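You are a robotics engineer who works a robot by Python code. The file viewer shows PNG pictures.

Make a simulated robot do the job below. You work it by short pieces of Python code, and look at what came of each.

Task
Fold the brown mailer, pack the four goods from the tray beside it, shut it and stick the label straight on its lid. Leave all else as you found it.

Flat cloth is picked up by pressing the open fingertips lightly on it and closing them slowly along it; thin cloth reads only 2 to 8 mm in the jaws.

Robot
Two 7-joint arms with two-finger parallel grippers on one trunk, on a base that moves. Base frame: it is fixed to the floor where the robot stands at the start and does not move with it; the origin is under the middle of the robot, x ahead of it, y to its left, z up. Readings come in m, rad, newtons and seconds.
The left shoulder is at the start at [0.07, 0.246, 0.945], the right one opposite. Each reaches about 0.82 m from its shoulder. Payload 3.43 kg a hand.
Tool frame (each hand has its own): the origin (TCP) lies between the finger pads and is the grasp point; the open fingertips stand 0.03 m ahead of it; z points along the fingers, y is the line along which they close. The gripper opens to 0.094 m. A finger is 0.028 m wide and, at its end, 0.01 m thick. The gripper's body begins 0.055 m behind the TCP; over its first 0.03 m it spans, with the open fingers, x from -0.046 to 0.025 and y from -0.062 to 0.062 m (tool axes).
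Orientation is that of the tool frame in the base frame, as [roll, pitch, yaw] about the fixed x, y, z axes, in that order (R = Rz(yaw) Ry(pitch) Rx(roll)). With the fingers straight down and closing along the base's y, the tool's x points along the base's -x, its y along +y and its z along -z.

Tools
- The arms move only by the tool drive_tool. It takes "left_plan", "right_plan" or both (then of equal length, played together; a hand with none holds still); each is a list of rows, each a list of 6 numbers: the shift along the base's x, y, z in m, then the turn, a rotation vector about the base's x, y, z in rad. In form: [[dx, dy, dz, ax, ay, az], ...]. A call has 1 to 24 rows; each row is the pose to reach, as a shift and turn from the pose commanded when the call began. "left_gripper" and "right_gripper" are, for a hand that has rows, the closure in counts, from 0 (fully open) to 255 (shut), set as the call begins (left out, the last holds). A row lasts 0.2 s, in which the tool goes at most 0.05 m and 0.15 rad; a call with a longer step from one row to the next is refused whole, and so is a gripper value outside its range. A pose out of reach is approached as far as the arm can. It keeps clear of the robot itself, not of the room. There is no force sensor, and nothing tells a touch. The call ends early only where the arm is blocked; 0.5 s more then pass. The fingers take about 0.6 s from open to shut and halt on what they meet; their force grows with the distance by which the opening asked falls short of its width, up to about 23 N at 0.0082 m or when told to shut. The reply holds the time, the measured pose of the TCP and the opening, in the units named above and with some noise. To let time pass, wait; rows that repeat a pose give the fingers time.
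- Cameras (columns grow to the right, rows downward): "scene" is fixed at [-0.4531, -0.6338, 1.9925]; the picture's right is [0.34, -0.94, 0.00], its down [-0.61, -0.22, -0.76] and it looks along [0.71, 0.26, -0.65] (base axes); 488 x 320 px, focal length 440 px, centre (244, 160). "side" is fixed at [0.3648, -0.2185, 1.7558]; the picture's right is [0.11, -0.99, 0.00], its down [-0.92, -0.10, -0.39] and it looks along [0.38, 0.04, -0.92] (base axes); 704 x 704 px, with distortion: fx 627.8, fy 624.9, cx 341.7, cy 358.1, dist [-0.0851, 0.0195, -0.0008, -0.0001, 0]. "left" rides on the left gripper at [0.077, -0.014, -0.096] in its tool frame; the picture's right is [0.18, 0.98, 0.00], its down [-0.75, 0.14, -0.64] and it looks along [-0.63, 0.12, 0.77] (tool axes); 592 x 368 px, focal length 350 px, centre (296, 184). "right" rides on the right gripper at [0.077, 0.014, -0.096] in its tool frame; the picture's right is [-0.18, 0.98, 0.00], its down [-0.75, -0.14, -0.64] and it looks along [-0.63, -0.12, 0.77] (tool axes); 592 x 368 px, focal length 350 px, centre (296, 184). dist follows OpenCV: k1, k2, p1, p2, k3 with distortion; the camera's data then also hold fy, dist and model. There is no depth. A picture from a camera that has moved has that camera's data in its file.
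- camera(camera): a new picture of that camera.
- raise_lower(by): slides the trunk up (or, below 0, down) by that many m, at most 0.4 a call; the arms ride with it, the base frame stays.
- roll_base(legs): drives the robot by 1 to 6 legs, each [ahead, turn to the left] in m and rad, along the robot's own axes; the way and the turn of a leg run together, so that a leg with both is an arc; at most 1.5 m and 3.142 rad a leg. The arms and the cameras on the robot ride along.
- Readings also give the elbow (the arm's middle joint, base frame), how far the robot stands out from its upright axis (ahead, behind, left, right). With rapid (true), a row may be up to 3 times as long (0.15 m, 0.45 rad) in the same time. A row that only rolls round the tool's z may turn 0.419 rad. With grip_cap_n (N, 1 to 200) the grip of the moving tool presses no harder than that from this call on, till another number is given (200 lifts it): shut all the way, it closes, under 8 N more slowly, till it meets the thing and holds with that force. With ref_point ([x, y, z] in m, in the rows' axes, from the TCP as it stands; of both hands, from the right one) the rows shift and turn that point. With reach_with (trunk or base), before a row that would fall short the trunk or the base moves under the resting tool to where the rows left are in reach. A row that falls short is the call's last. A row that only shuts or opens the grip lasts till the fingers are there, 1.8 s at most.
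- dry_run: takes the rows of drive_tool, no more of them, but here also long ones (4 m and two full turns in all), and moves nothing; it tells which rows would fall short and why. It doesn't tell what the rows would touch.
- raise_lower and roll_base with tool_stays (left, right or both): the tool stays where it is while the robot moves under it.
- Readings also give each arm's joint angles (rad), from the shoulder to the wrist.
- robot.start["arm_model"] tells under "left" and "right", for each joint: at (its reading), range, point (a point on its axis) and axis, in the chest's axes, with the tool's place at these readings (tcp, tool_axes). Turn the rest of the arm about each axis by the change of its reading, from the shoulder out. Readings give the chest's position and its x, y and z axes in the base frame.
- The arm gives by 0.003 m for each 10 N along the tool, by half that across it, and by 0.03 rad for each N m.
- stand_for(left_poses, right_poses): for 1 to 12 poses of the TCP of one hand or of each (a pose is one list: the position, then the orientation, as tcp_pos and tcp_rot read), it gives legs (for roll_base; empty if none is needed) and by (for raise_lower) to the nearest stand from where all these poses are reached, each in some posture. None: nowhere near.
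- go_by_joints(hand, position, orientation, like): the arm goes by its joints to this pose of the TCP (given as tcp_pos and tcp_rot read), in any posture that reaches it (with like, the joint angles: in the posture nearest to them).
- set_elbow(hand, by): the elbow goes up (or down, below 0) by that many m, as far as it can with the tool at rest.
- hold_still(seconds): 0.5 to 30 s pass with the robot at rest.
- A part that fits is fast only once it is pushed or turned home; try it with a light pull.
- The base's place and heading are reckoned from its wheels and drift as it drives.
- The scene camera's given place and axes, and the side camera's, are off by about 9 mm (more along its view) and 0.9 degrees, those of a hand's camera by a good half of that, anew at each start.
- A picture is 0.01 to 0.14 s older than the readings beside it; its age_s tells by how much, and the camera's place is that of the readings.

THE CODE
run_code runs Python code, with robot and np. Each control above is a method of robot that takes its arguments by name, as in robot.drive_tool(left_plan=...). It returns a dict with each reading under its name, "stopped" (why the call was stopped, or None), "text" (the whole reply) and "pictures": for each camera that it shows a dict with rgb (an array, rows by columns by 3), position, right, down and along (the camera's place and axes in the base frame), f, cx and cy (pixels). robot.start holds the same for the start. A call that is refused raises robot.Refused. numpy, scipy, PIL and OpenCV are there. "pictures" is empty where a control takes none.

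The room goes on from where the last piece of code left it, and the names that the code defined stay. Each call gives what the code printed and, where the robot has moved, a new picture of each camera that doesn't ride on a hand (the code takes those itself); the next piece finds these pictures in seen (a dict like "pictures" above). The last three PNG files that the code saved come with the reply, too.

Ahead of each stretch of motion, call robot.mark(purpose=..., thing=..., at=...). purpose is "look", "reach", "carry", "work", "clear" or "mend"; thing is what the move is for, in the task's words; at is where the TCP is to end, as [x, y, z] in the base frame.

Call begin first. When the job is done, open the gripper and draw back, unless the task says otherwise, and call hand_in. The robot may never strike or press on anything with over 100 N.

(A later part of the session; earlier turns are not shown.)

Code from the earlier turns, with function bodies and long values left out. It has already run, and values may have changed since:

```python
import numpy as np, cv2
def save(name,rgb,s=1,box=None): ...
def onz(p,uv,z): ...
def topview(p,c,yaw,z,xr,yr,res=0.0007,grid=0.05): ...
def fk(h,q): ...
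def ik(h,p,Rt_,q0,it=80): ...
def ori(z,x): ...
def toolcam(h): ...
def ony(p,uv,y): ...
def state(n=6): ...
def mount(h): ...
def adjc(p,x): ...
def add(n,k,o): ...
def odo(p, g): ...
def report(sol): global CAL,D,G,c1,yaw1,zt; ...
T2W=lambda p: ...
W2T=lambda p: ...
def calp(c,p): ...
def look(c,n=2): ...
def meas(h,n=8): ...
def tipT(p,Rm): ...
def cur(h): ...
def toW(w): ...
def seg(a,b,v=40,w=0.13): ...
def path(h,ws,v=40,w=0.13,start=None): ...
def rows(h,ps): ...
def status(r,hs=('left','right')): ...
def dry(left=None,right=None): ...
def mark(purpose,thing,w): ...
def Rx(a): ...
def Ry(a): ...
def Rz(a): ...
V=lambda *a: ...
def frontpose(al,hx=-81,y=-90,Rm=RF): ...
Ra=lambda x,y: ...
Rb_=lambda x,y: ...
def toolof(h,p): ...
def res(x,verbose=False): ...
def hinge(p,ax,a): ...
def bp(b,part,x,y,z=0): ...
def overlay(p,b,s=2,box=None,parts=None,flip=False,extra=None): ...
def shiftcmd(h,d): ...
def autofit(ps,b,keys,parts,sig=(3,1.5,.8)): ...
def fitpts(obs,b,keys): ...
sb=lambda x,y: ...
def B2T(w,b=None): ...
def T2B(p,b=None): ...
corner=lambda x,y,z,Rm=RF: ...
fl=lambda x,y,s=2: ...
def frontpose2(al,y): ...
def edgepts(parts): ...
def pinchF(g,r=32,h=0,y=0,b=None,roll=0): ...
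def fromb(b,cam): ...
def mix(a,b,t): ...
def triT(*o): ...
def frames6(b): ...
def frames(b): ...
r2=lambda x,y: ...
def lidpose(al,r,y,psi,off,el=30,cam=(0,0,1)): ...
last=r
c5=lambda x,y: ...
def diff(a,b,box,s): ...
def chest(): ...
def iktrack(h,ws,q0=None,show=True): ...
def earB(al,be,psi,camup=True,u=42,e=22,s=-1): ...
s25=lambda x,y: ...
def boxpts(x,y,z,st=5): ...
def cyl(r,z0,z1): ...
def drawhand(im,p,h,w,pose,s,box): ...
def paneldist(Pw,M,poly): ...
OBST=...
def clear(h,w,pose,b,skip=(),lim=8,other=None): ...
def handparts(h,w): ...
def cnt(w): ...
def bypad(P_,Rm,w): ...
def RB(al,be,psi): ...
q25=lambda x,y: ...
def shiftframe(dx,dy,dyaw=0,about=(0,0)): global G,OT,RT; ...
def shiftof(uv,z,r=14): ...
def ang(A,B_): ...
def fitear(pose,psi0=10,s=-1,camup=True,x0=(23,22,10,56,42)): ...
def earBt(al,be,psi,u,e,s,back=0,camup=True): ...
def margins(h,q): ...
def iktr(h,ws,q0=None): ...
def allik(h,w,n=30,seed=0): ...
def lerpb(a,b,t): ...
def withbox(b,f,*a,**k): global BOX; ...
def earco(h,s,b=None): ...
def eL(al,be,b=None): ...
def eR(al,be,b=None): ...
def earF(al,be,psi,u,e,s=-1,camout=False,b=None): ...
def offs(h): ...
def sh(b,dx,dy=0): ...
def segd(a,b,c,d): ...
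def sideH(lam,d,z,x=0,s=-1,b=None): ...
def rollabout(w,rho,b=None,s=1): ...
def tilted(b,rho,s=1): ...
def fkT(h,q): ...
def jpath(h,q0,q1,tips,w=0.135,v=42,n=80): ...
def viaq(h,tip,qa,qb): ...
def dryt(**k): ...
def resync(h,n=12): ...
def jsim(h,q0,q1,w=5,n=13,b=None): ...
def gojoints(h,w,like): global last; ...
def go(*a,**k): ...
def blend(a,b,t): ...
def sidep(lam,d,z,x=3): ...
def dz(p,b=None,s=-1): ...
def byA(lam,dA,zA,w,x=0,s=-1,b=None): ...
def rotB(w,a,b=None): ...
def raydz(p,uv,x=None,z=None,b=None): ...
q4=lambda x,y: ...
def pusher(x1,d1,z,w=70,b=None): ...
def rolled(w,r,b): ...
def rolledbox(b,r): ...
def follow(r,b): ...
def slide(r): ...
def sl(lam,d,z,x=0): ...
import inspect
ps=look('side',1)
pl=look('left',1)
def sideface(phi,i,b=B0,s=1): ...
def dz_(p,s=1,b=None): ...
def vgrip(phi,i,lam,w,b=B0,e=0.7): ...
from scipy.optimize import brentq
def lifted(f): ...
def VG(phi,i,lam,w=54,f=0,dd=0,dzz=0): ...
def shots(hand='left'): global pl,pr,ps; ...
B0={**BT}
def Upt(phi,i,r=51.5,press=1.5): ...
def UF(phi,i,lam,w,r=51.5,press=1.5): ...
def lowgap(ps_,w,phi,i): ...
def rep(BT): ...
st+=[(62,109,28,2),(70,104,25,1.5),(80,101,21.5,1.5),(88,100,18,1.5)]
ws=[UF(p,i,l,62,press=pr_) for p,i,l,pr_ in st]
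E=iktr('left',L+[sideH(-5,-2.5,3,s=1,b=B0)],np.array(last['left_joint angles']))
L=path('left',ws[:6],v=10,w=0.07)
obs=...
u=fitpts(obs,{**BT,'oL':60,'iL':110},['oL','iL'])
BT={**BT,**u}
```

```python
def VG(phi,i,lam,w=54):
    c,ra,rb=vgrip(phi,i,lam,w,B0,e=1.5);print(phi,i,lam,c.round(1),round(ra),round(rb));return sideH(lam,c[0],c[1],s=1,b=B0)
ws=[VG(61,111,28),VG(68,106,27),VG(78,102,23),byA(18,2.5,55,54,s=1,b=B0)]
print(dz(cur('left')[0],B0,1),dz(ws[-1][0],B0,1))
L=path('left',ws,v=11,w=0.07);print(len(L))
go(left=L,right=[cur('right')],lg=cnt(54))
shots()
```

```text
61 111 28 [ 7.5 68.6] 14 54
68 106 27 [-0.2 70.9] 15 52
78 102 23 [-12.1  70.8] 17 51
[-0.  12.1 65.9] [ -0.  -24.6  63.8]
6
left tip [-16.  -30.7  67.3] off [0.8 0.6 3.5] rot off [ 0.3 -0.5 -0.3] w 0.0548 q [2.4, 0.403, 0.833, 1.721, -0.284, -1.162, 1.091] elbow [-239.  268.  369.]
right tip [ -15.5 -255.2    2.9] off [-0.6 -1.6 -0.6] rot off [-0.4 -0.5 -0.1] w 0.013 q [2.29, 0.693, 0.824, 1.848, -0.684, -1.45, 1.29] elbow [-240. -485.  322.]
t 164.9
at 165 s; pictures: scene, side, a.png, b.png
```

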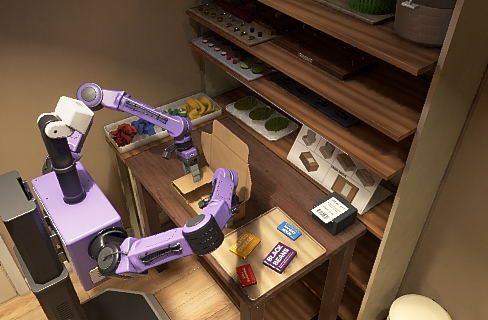

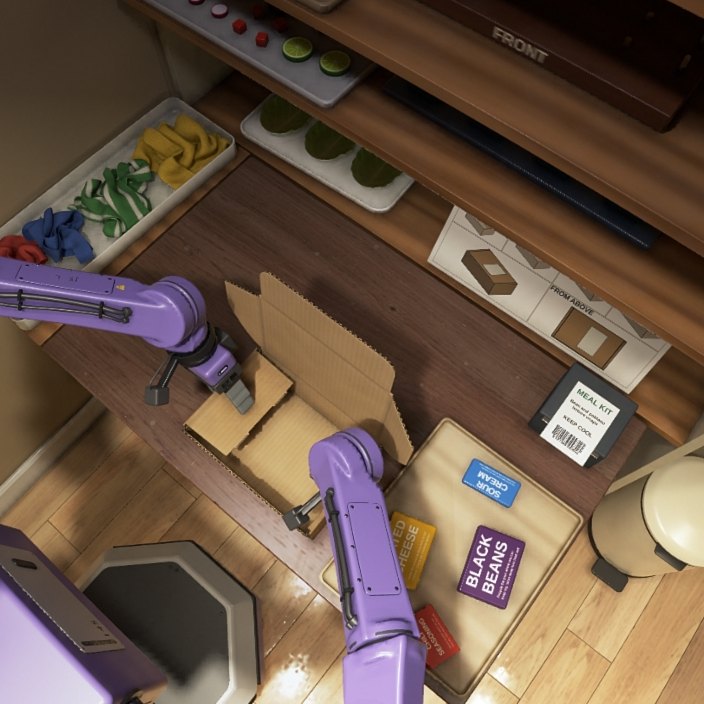

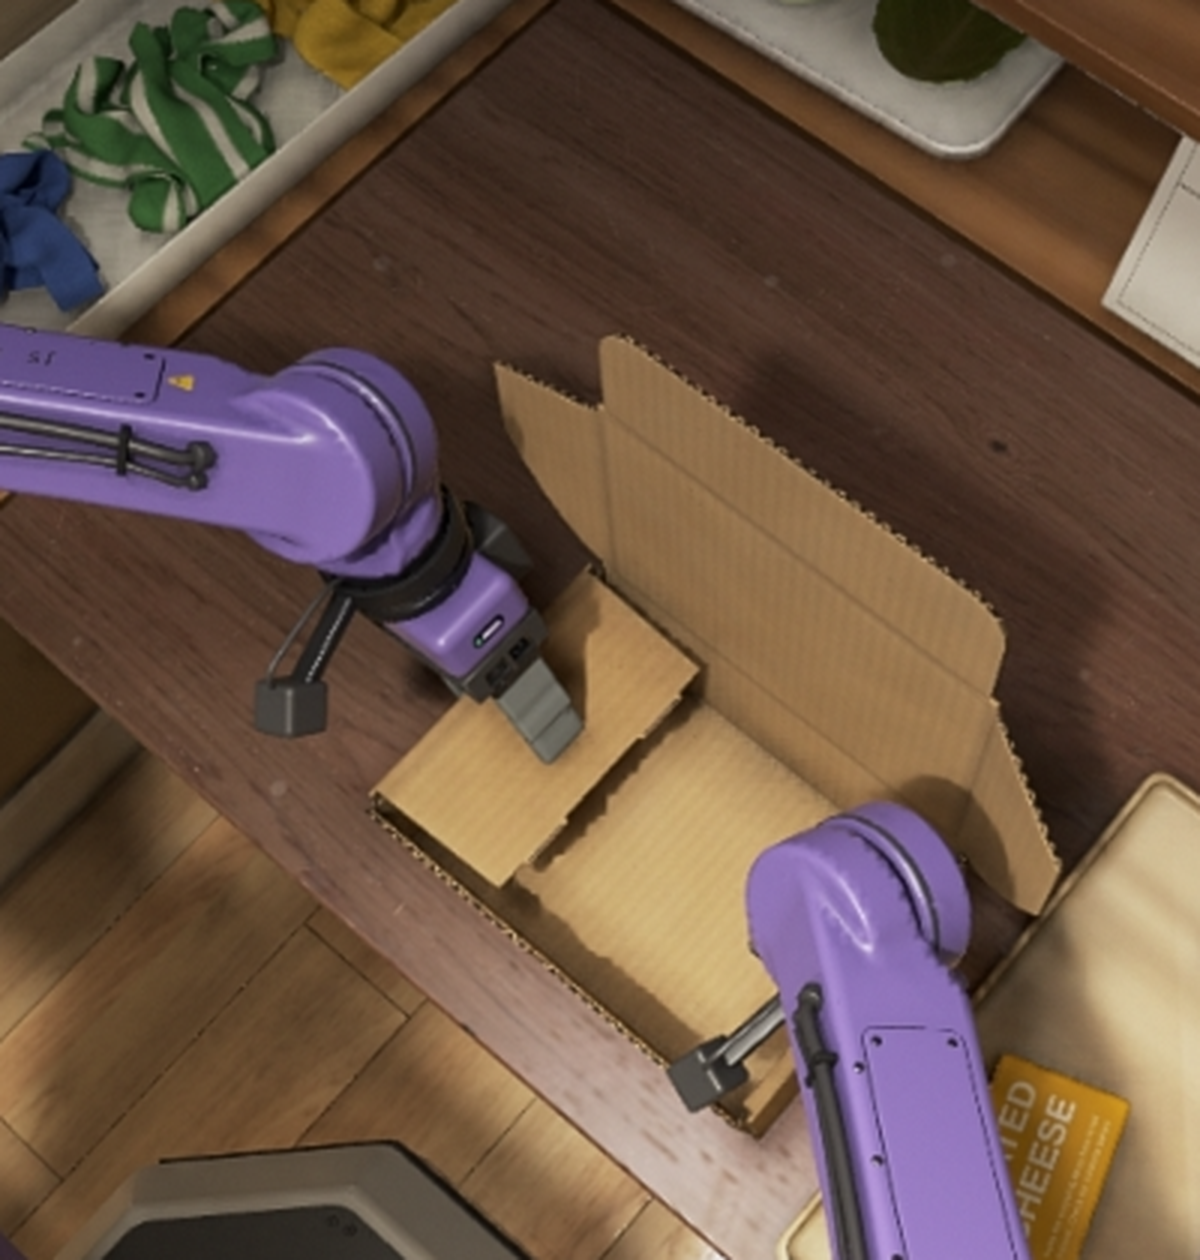

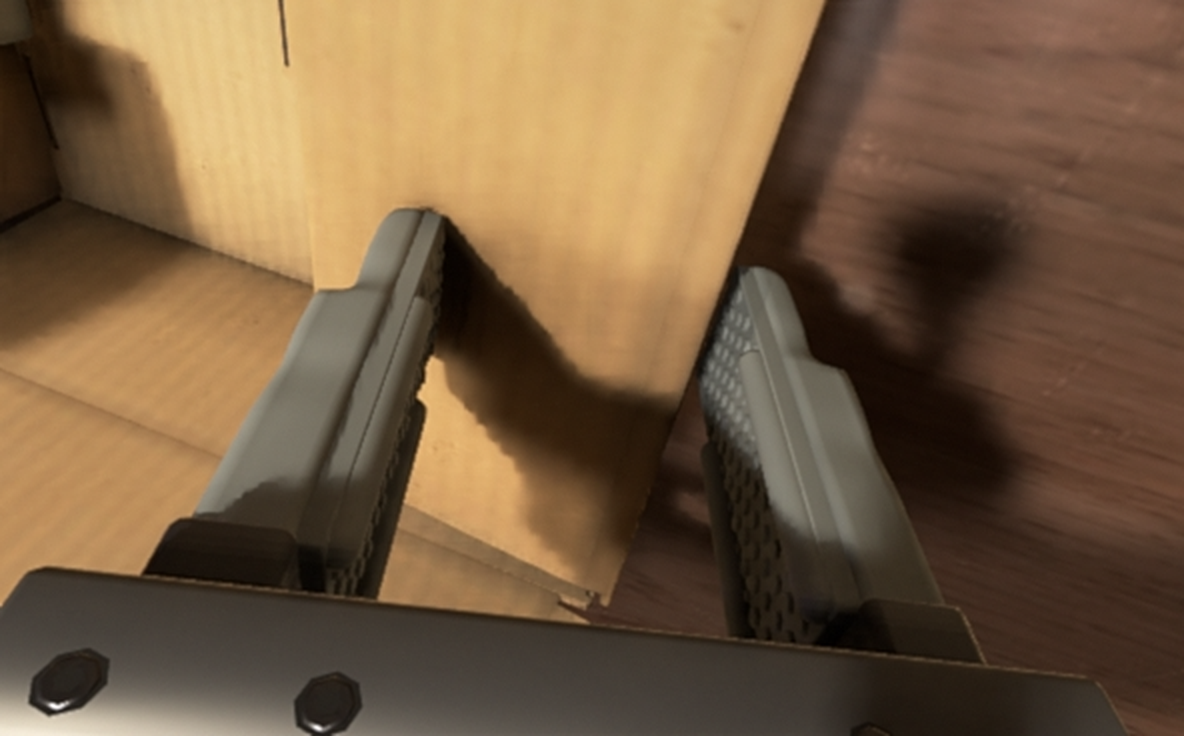

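```python
obs=[(ps,sb(370,793),'oL',(-83.5,204.5,-1)),(ps,sb(590,566),'oL',(82.5,204.5,-1)),(ps,sb(503,886),'iL',(-76,287,-2.4)),(ps,sb(699,668),'iL',(76,287,-2.4))]
u=fitpts(obs,{**BT,'oL':88,'iL':100},['oL','iL']);print(u)
BT={**BT,**u,'eBL':90,'eFL':90};rep(BT)
ws=[byA(l,d,z,54,s=1,b=B0) for l,d,z in ((14.5,2,52),(7.5,3,50),(2.5,10,47),(0,18,40),(0,25.5,31))]
for w_ in ws: print(clear('left',54,w_,BT,skip=('oL','iL','sL'),lim=8,other=('right',13,cur('right'))))
L=path('left',ws,v=9,w=0.07);print(len(L))
mark('work','left inner panel of the mailer',ws[-1])
go(left=L,right=[cur('right')])
shots('both')
```

```text
res [ 0.4  1.6  0.   0.4 -1.7  0.5 -0.8  0.3]
{'oL': 89.97, 'iL': 98.43}
U [-51.6  76.1] r 47.6 pen -0.1 lower [ 3.5 58.5] tip [-79.8  69.4] fold [ 1.4 77.8]
eBL [-2.8 76.7] r -0.8 gap 4.0
eFL [-2.9 76.1] r -0.6 gap 4.6
['f+/eFL 4', 'f+/eBL 4']
['f+/eFL 5', 'f+/eBL 5']
[]
[]
[]
9
left tip [-16.9  -9.4  31.7] off [-0.2  0.3  0.7] rot off [-0.1  0.1 -0.6] w 0.0544 q [2.424, 0.183, 0.735, 1.662, -0.297, -1.288, 1.201] elbow [-233.  215.  385.]
right tip [ -15.6 -255.4    4. ] off [-0.7 -1.8  0.5] rot off [-0.4 -0.6 -0.1] w 0.013 q [2.29, 0.691, 0.824, 1.848, -0.686, -1.447, 1.292] elbow [-240. -485.  322.]
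t 167.1
at 167 s; pictures: scene, side, a.png, b.png
```

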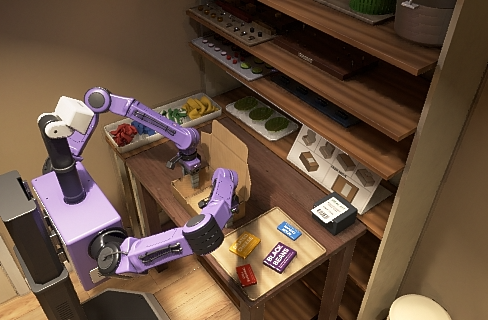

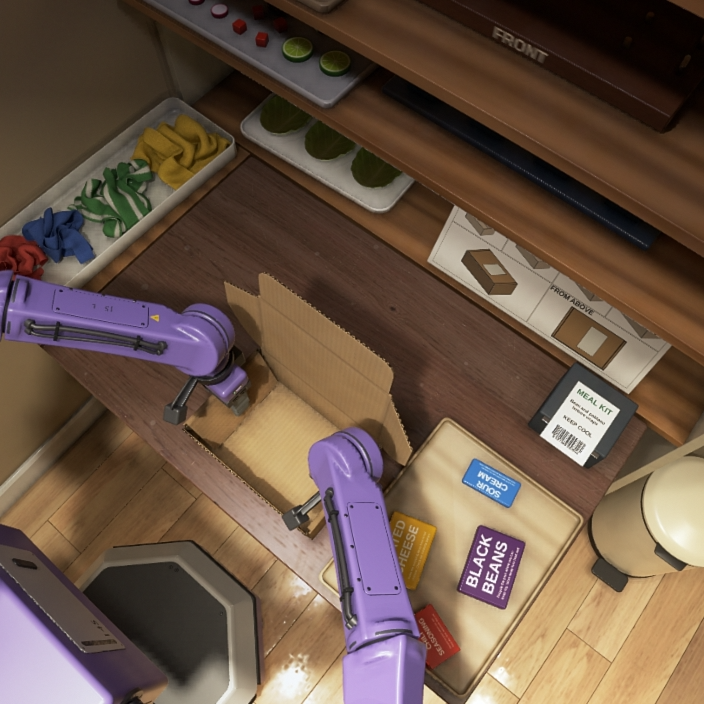

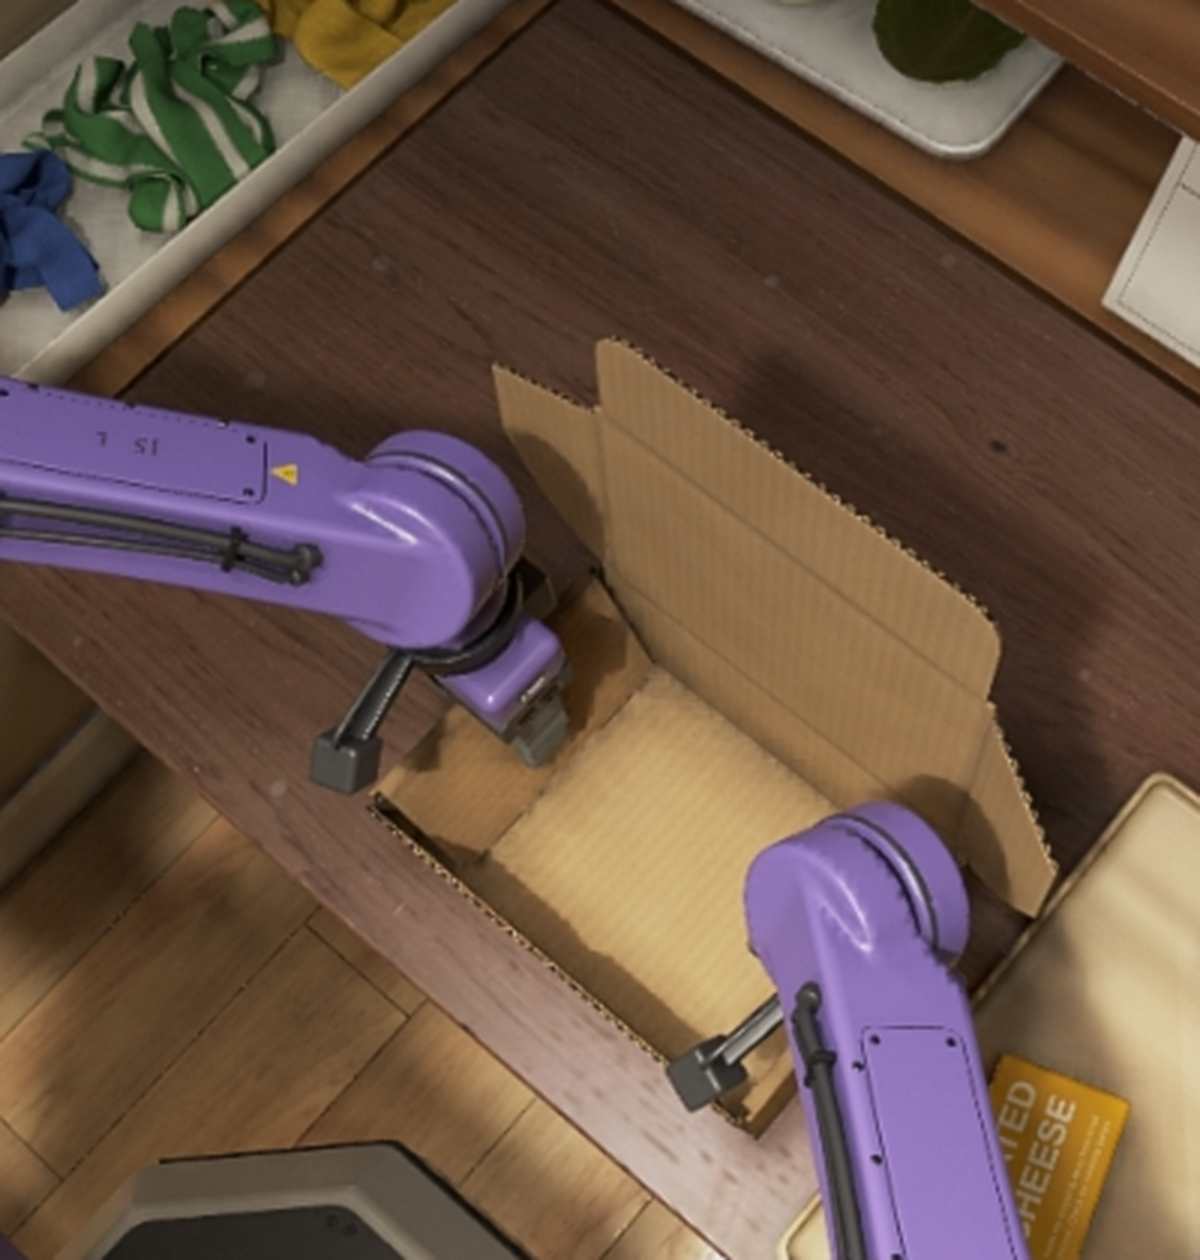

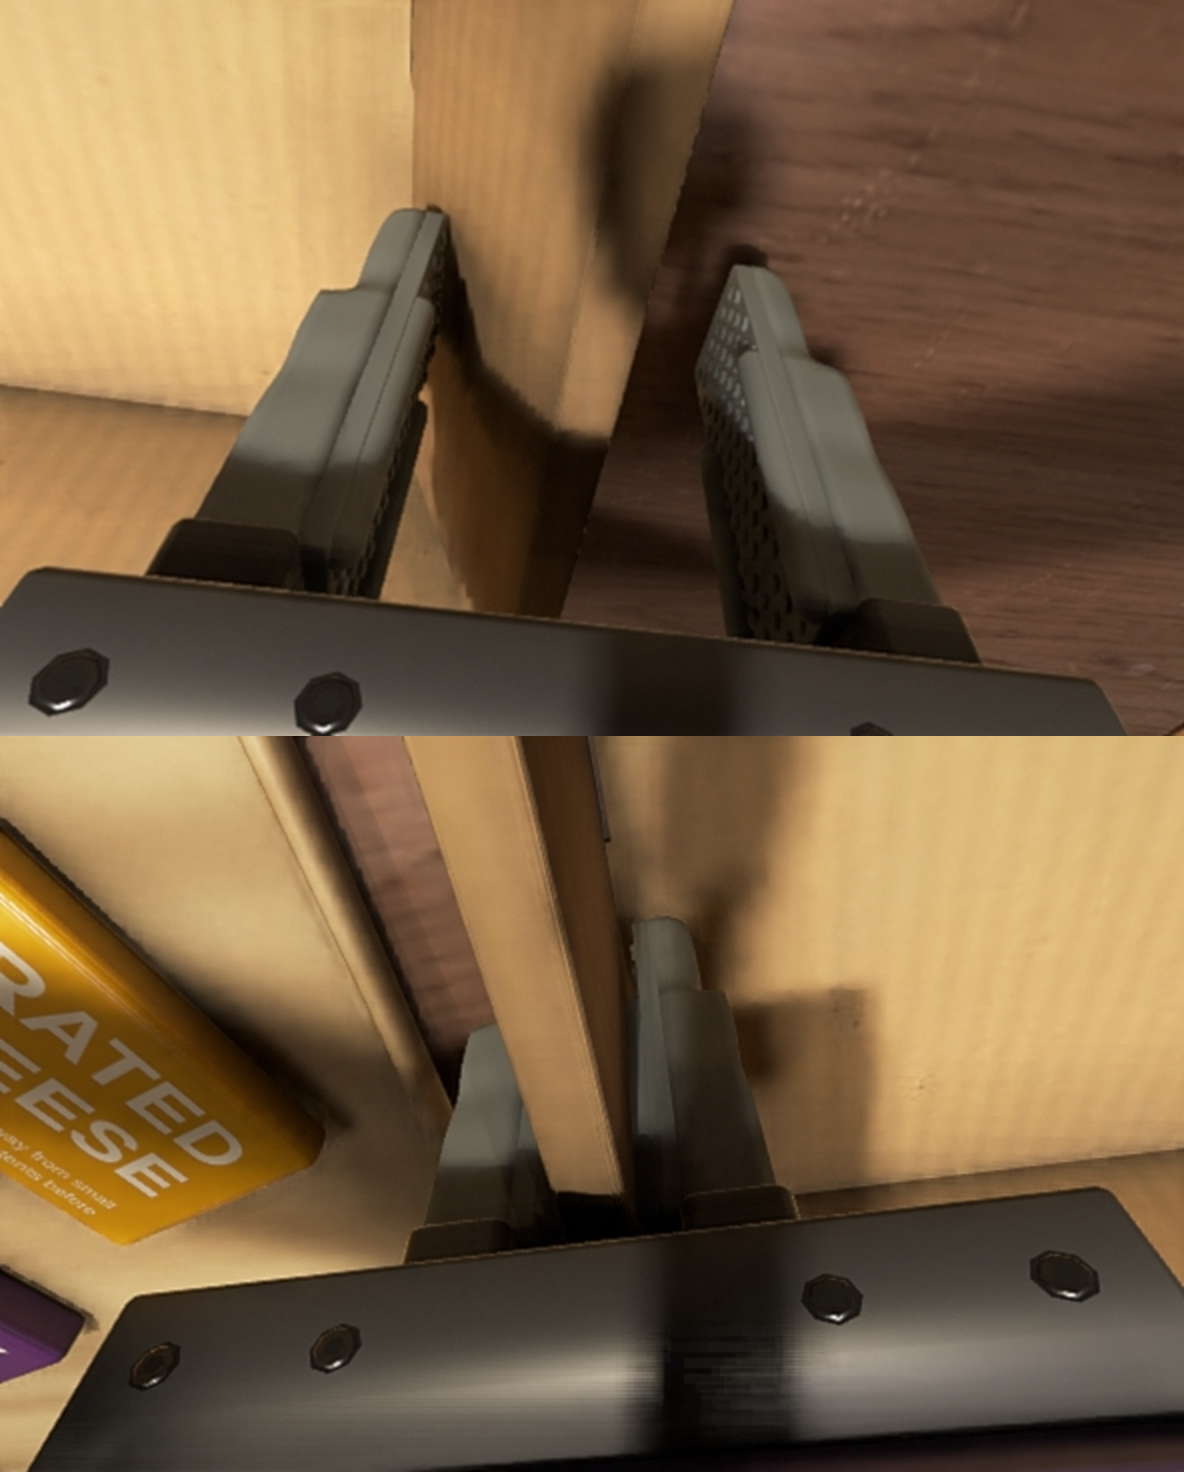

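```python
import linecache
ks=[k for k in linecache.cache if k.startswith('code')]
ks.sort(key=lambda k:int(k[4:]))
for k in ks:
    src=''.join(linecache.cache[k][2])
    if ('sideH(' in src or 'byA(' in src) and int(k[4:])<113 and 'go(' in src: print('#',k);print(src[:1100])
```

```text
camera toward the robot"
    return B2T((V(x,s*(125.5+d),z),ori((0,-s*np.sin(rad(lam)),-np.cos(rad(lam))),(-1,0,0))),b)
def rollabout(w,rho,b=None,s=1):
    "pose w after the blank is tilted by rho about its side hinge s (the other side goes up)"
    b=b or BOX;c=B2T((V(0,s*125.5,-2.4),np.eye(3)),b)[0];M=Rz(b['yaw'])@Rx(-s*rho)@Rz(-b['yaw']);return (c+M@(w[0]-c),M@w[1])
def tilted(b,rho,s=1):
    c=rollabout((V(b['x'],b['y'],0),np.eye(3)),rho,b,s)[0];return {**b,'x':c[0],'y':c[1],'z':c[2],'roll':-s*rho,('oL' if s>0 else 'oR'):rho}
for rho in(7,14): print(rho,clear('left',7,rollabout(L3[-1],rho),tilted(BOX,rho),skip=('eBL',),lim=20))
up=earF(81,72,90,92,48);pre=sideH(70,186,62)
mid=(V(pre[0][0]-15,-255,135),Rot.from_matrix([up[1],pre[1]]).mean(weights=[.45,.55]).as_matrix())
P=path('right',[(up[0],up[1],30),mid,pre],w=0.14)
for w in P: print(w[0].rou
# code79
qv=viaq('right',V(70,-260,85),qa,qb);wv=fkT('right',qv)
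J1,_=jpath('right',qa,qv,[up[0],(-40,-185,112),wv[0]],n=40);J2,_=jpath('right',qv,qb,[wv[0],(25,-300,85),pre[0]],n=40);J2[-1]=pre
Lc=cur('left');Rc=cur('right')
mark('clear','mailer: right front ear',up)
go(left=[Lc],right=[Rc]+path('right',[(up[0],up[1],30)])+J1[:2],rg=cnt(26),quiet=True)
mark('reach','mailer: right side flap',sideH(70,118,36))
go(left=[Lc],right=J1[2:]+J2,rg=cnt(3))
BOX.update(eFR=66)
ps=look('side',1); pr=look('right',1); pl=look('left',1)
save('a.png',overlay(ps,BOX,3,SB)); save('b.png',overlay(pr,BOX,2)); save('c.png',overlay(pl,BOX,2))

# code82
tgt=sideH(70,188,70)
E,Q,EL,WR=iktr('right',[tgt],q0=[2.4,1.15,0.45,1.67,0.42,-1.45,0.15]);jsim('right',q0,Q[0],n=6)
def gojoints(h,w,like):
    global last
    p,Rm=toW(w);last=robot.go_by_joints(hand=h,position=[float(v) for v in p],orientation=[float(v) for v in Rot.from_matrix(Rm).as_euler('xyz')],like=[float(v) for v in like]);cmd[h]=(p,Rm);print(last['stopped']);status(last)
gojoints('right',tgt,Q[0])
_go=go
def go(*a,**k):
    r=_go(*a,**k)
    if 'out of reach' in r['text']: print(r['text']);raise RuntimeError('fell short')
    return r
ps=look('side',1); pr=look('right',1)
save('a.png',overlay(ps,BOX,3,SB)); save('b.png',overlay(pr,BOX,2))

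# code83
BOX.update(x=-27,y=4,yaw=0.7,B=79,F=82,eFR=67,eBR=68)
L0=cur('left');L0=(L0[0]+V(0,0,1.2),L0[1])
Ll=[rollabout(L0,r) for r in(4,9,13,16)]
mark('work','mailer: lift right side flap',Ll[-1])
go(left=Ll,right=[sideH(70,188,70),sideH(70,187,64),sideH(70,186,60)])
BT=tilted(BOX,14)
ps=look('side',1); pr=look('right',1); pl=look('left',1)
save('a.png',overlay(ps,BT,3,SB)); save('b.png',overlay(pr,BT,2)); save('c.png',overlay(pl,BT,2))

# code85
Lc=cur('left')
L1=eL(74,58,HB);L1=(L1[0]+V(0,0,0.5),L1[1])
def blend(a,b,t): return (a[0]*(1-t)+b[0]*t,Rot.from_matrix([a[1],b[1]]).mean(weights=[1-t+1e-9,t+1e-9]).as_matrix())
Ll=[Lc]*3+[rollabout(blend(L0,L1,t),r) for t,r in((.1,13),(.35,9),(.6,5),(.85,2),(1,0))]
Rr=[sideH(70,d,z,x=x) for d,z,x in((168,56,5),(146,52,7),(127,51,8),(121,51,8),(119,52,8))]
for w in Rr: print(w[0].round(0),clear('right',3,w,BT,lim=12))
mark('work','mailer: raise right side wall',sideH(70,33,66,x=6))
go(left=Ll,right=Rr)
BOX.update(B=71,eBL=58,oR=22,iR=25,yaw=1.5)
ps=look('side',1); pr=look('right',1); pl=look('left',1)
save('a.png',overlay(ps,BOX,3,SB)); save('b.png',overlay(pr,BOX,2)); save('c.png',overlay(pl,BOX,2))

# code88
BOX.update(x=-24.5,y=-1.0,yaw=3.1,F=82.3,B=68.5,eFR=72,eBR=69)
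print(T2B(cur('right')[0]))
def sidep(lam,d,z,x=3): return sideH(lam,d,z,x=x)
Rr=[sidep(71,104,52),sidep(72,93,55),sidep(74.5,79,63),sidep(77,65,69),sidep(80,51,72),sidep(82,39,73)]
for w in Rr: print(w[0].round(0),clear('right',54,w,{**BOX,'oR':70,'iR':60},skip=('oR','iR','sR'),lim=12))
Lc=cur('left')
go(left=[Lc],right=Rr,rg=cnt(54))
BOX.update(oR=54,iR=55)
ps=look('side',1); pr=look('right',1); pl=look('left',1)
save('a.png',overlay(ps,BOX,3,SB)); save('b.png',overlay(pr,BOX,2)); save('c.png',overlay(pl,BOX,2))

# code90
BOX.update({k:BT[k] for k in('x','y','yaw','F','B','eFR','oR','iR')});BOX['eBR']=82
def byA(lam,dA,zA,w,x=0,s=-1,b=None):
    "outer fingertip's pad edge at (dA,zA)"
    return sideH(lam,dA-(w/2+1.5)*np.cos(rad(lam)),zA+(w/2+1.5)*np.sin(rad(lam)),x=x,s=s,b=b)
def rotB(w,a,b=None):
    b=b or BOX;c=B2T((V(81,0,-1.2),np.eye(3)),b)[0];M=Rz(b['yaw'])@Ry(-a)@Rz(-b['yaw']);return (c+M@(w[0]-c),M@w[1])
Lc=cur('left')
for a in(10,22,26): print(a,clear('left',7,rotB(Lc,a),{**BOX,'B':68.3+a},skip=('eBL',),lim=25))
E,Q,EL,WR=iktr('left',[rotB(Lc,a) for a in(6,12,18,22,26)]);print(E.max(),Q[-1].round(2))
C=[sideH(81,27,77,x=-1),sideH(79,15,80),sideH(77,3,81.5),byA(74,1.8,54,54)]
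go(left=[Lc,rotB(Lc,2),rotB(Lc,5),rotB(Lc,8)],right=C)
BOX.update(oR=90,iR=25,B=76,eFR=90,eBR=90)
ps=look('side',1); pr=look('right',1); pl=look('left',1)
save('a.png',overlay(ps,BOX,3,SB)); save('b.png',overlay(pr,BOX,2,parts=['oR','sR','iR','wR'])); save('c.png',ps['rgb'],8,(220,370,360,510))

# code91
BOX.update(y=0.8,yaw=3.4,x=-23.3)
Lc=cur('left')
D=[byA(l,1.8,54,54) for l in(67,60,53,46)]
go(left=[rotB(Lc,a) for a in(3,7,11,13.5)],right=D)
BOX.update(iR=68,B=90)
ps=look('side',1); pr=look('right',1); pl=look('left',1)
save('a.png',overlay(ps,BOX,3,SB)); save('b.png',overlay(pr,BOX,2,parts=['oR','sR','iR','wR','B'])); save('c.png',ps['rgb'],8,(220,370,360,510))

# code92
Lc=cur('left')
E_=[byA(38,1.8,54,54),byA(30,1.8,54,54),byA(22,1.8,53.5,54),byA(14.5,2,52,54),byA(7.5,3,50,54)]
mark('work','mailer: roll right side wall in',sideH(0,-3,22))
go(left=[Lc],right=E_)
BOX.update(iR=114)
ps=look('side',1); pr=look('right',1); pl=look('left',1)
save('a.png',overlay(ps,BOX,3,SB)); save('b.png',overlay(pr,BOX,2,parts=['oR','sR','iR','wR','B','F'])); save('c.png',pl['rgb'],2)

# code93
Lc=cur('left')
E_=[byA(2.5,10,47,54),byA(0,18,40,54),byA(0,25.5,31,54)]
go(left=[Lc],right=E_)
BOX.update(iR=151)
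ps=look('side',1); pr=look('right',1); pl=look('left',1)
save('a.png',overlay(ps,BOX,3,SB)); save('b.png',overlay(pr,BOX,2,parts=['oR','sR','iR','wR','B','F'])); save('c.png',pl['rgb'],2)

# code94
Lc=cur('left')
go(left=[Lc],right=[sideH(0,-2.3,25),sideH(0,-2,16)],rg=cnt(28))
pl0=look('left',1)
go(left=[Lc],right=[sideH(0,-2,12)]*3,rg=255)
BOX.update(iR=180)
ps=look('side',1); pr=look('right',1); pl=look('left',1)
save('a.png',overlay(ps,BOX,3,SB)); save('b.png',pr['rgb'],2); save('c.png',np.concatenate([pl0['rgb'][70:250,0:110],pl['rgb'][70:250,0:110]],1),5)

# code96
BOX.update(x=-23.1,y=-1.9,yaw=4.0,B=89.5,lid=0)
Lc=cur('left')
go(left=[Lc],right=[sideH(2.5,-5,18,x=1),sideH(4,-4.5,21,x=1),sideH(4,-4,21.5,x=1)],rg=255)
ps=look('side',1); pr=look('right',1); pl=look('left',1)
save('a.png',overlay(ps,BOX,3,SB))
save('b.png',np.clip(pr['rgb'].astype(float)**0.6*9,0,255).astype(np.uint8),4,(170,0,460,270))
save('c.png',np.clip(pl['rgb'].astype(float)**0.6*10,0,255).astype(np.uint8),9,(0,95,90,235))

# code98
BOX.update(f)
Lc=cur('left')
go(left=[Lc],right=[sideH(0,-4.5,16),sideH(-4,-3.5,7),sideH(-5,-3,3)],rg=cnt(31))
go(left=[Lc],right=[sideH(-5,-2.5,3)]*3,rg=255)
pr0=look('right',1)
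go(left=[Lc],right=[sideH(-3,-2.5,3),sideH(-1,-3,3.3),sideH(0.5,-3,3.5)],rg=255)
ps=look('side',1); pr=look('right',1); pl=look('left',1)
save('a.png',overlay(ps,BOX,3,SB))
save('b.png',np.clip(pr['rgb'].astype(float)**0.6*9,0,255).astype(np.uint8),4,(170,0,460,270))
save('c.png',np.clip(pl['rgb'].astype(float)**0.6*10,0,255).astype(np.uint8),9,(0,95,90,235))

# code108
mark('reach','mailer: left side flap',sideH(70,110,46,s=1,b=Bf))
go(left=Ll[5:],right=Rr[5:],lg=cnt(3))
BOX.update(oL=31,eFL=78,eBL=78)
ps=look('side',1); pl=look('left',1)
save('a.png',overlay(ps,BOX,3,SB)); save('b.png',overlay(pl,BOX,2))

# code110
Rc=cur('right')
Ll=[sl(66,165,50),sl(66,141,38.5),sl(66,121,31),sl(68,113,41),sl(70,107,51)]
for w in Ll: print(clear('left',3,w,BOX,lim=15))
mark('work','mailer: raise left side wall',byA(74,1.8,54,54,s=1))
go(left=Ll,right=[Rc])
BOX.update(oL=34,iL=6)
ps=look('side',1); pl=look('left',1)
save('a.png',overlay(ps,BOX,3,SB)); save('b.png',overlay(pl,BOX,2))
at 167 s; pictures: none, as the robot has not moved
```

```python
S=lambda l,d,z: sideH(l,d,z,s=1,b=B0)
Rc=cur('right')
mark('work','left inner panel of the mailer: tabs into slots',S(0.5,-3,3.5))
go(left=[S(0,-3.5,24),S(-1,-4.5,16),S(-4,-3.5,7),S(-5,-3,3)],right=[Rc],lg=cnt(32))
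go(left=[S(-5,-2.5,3)]*3,right=[Rc],lg=255)
pl0=look('left',1)
go(left=[S(-3,-2.5,3),S(-1,-3,3.3),S(0.5,-3,3.5)],right=[Rc],lg=255)
shots('both')
```

```text
left tip [-16.9 -15.    9.4] off [-0.1 -5.3  6.4] rot off [-1.2 -0.3 -0.3] w 0.0351 q [2.384, 0.11, 0.723, 1.637, -0.335, -1.279, 1.25] elbow [-222.  189.  380.]
right tip [ -17.2 -252.9    4.7] off [-2.3  0.7  1.2] rot off [-0.5 -0.3 -0.2] w 0.0131 q [2.285, 0.686, 0.824, 1.841, -0.675, -1.452, 1.292] elbow [-240. -482.  323.]
t 168.6
left tip [-16.4  -8.2   9.9] off [0.4 1.  6.9] rot off [-2.  -0.3 -0.1] w 0.0163 q [2.388, 0.133, 0.717, 1.651, -0.344, -1.264, 1.234] elbow [-226.  199.  377.]
right tip [ -16.6 -255.3    4.1] off [-1.7 -1.7  0.6] rot off [-0.5 -0.3 -0.2] w 0.0131 q [2.286, 0.691, 0.822, 1.843, -0.677, -1.452, 1.288] elbow [-242. -484.  321.]
t 170.1
left tip [-16.2  -9.8   9.4] off [ 0.5 -0.2  5.9] rot off [ 0.5 -0.2 -0.2] w 0.0135 q [2.386, 0.173, 0.721, 1.674, -0.351, -1.222, 1.203] elbow [-225.  206.  379.]
right tip [ -16.7 -255.6    4.1] off [-1.8 -2.   0.6] rot off [-0.4 -0.2 -0.2] w 0.0131 q [2.286, 0.689, 0.822, 1.845, -0.677, -1.452, 1.29] elbow [-242. -484.  321.]
t 171.4
at 171 s; pictures: scene, side, a.png, b.png
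```

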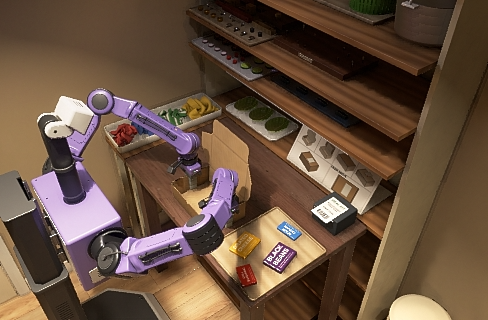

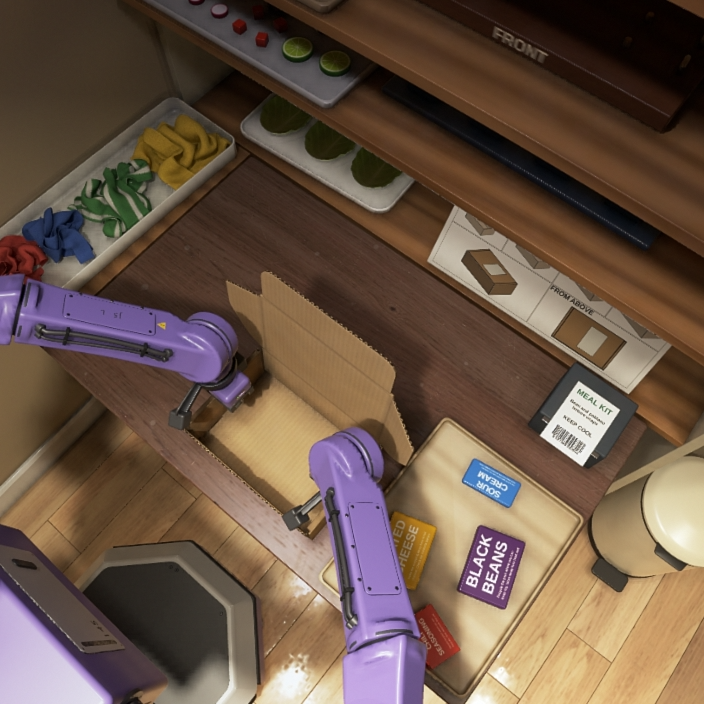

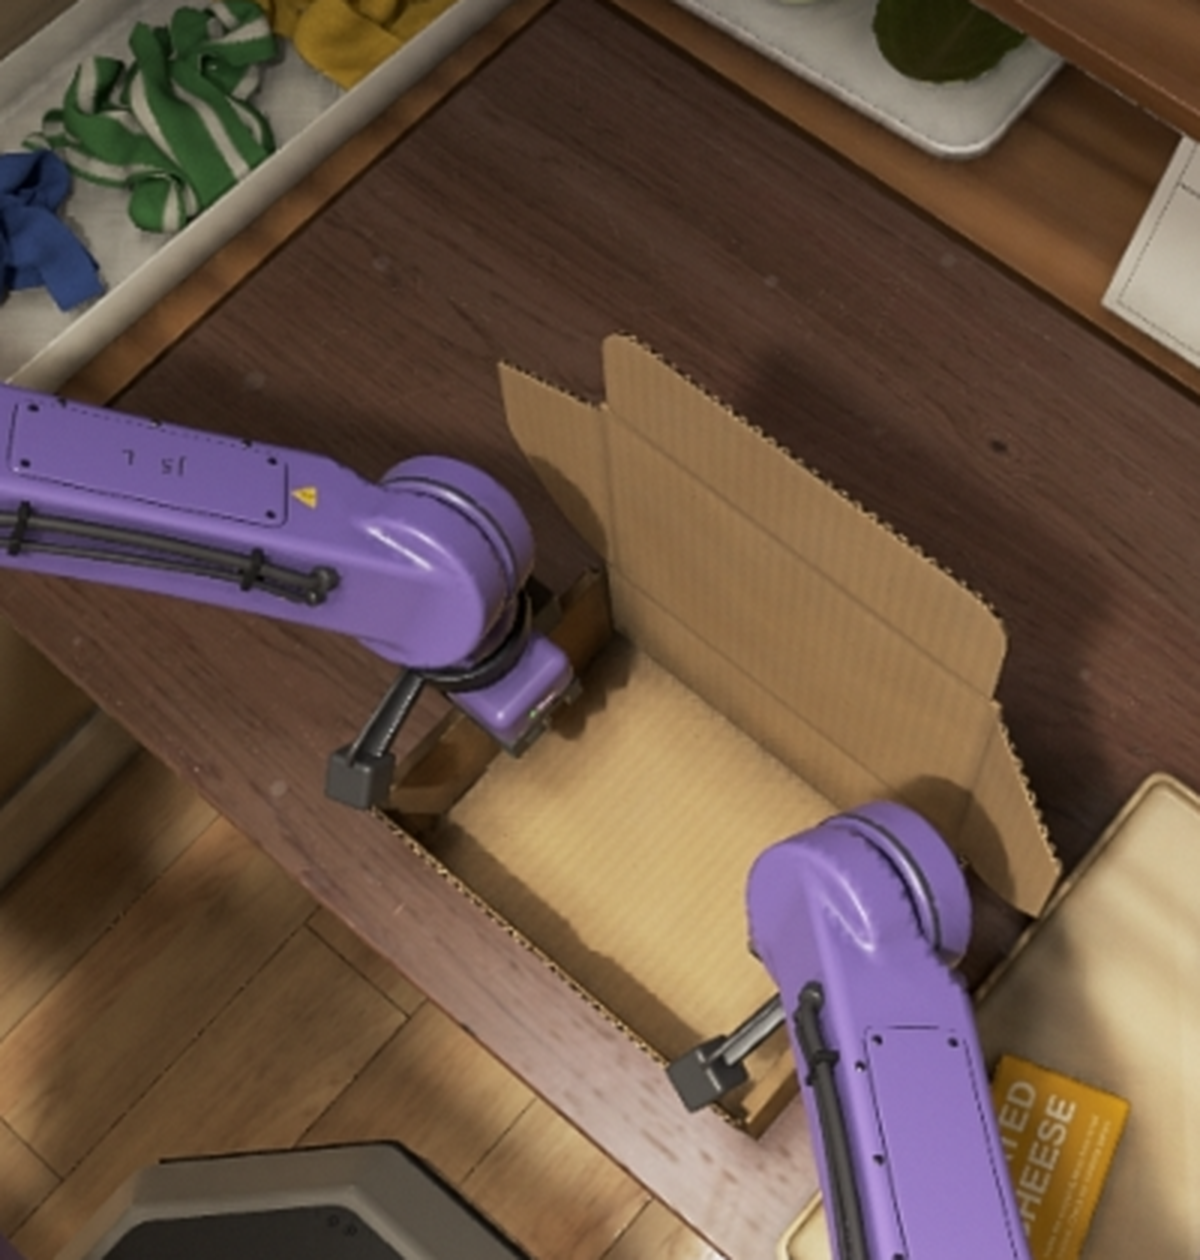

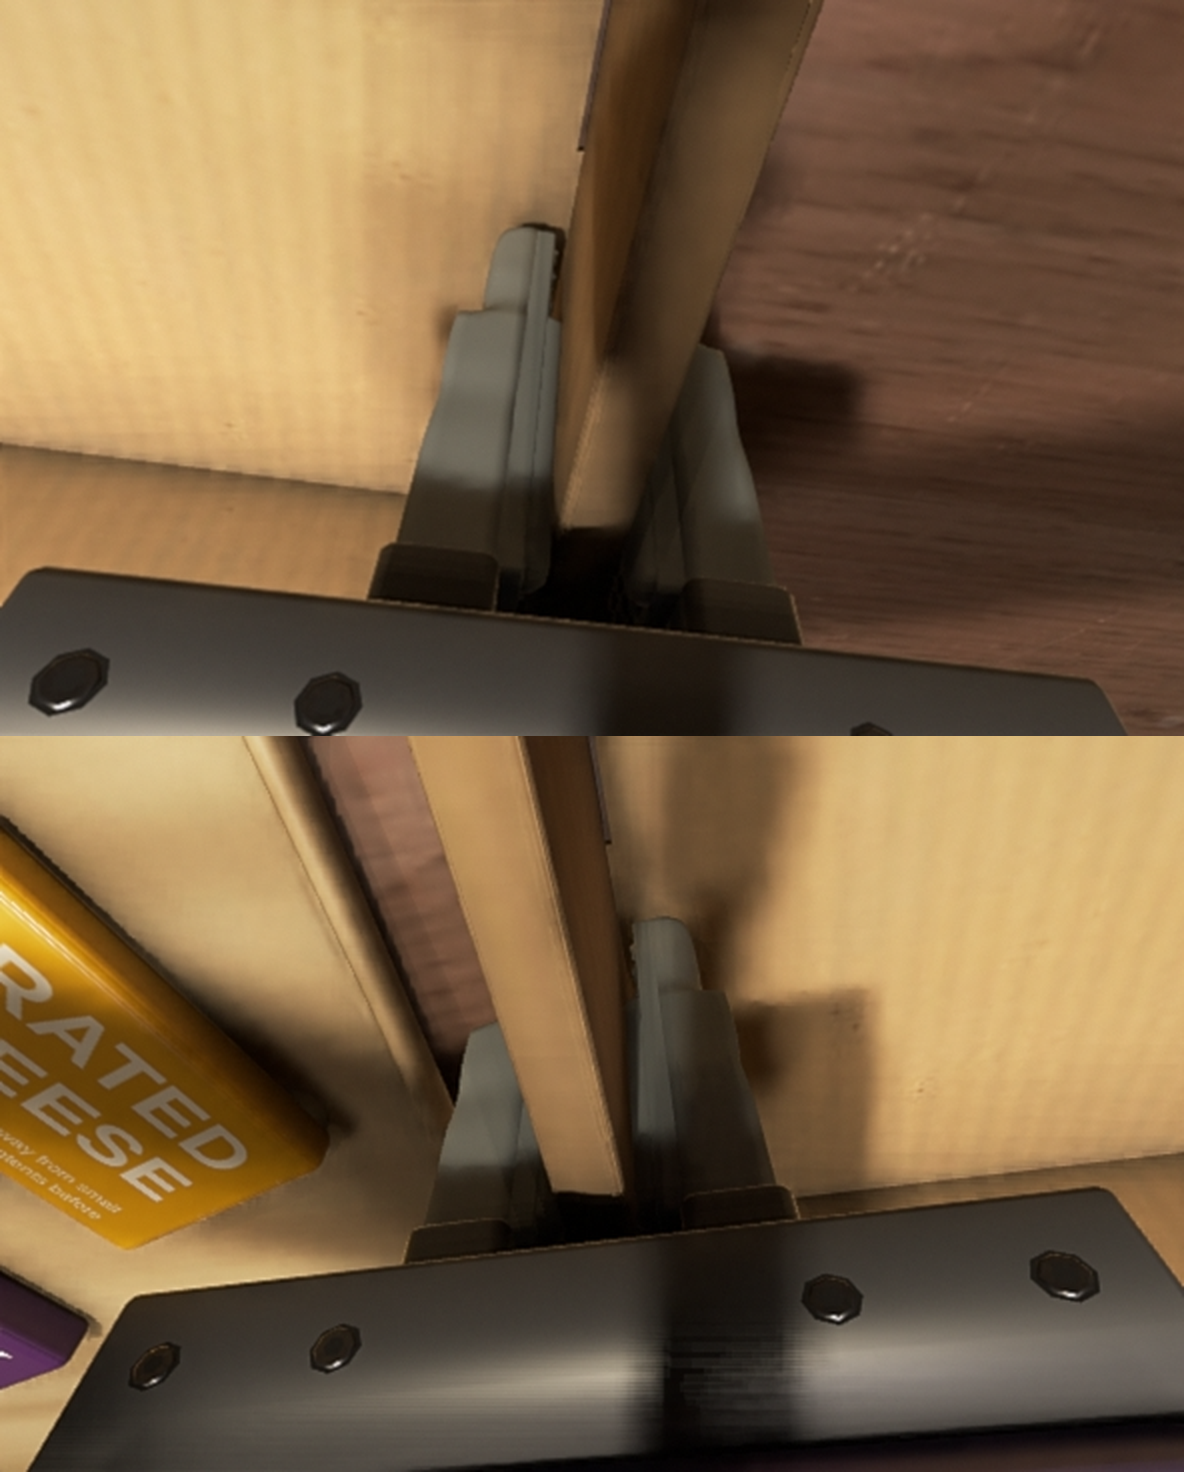

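```python
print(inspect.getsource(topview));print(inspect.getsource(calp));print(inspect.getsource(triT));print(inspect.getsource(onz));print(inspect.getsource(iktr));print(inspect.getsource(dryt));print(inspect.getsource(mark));print(OBST)
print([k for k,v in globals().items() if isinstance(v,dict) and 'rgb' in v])
p0=calp('side',robot.start['pictures']['side']);c0=calp('scene',robot.start['pictures']['scene'])
save('a.png',p0['rgb'],4,(330,400,620,704));save('b.png',c0['rgb'],8,(200,195,340,310))
```

```text
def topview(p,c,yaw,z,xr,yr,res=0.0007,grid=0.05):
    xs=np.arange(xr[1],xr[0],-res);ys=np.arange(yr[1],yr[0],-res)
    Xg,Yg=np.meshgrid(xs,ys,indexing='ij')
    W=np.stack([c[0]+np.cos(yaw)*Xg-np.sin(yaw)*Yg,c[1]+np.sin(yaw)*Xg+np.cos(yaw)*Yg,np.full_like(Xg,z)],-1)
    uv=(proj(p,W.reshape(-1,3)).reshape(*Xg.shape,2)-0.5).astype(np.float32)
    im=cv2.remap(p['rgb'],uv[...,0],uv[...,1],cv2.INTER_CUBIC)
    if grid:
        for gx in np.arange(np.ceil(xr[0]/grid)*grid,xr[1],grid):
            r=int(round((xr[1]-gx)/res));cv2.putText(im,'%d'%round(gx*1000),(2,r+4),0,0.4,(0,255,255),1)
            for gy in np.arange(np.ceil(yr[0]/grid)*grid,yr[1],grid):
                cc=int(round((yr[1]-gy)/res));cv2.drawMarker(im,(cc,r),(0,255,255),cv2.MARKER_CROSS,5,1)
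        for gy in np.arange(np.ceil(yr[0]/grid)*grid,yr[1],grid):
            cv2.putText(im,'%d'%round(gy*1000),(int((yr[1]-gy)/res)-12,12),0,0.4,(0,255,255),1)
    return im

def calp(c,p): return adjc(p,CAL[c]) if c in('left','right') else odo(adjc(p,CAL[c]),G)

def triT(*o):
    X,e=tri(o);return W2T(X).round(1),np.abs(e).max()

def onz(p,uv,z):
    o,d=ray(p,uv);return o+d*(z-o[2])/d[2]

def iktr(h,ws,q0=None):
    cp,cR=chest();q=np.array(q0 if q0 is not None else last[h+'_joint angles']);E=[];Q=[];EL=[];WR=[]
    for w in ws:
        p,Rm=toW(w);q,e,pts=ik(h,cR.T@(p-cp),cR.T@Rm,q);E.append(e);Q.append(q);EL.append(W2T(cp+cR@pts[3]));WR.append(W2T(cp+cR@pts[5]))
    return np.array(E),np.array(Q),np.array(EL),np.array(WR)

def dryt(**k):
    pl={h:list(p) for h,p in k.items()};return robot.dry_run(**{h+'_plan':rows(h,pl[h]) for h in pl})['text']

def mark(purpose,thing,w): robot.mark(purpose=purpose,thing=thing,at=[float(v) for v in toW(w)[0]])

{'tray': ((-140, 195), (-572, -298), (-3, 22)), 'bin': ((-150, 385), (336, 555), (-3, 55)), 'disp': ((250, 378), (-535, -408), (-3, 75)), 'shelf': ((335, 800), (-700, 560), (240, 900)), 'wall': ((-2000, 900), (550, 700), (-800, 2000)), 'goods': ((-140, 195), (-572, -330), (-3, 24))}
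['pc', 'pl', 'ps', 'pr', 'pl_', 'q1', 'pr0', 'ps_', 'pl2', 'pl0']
at 171 s; pictures: a.png, b.png
```

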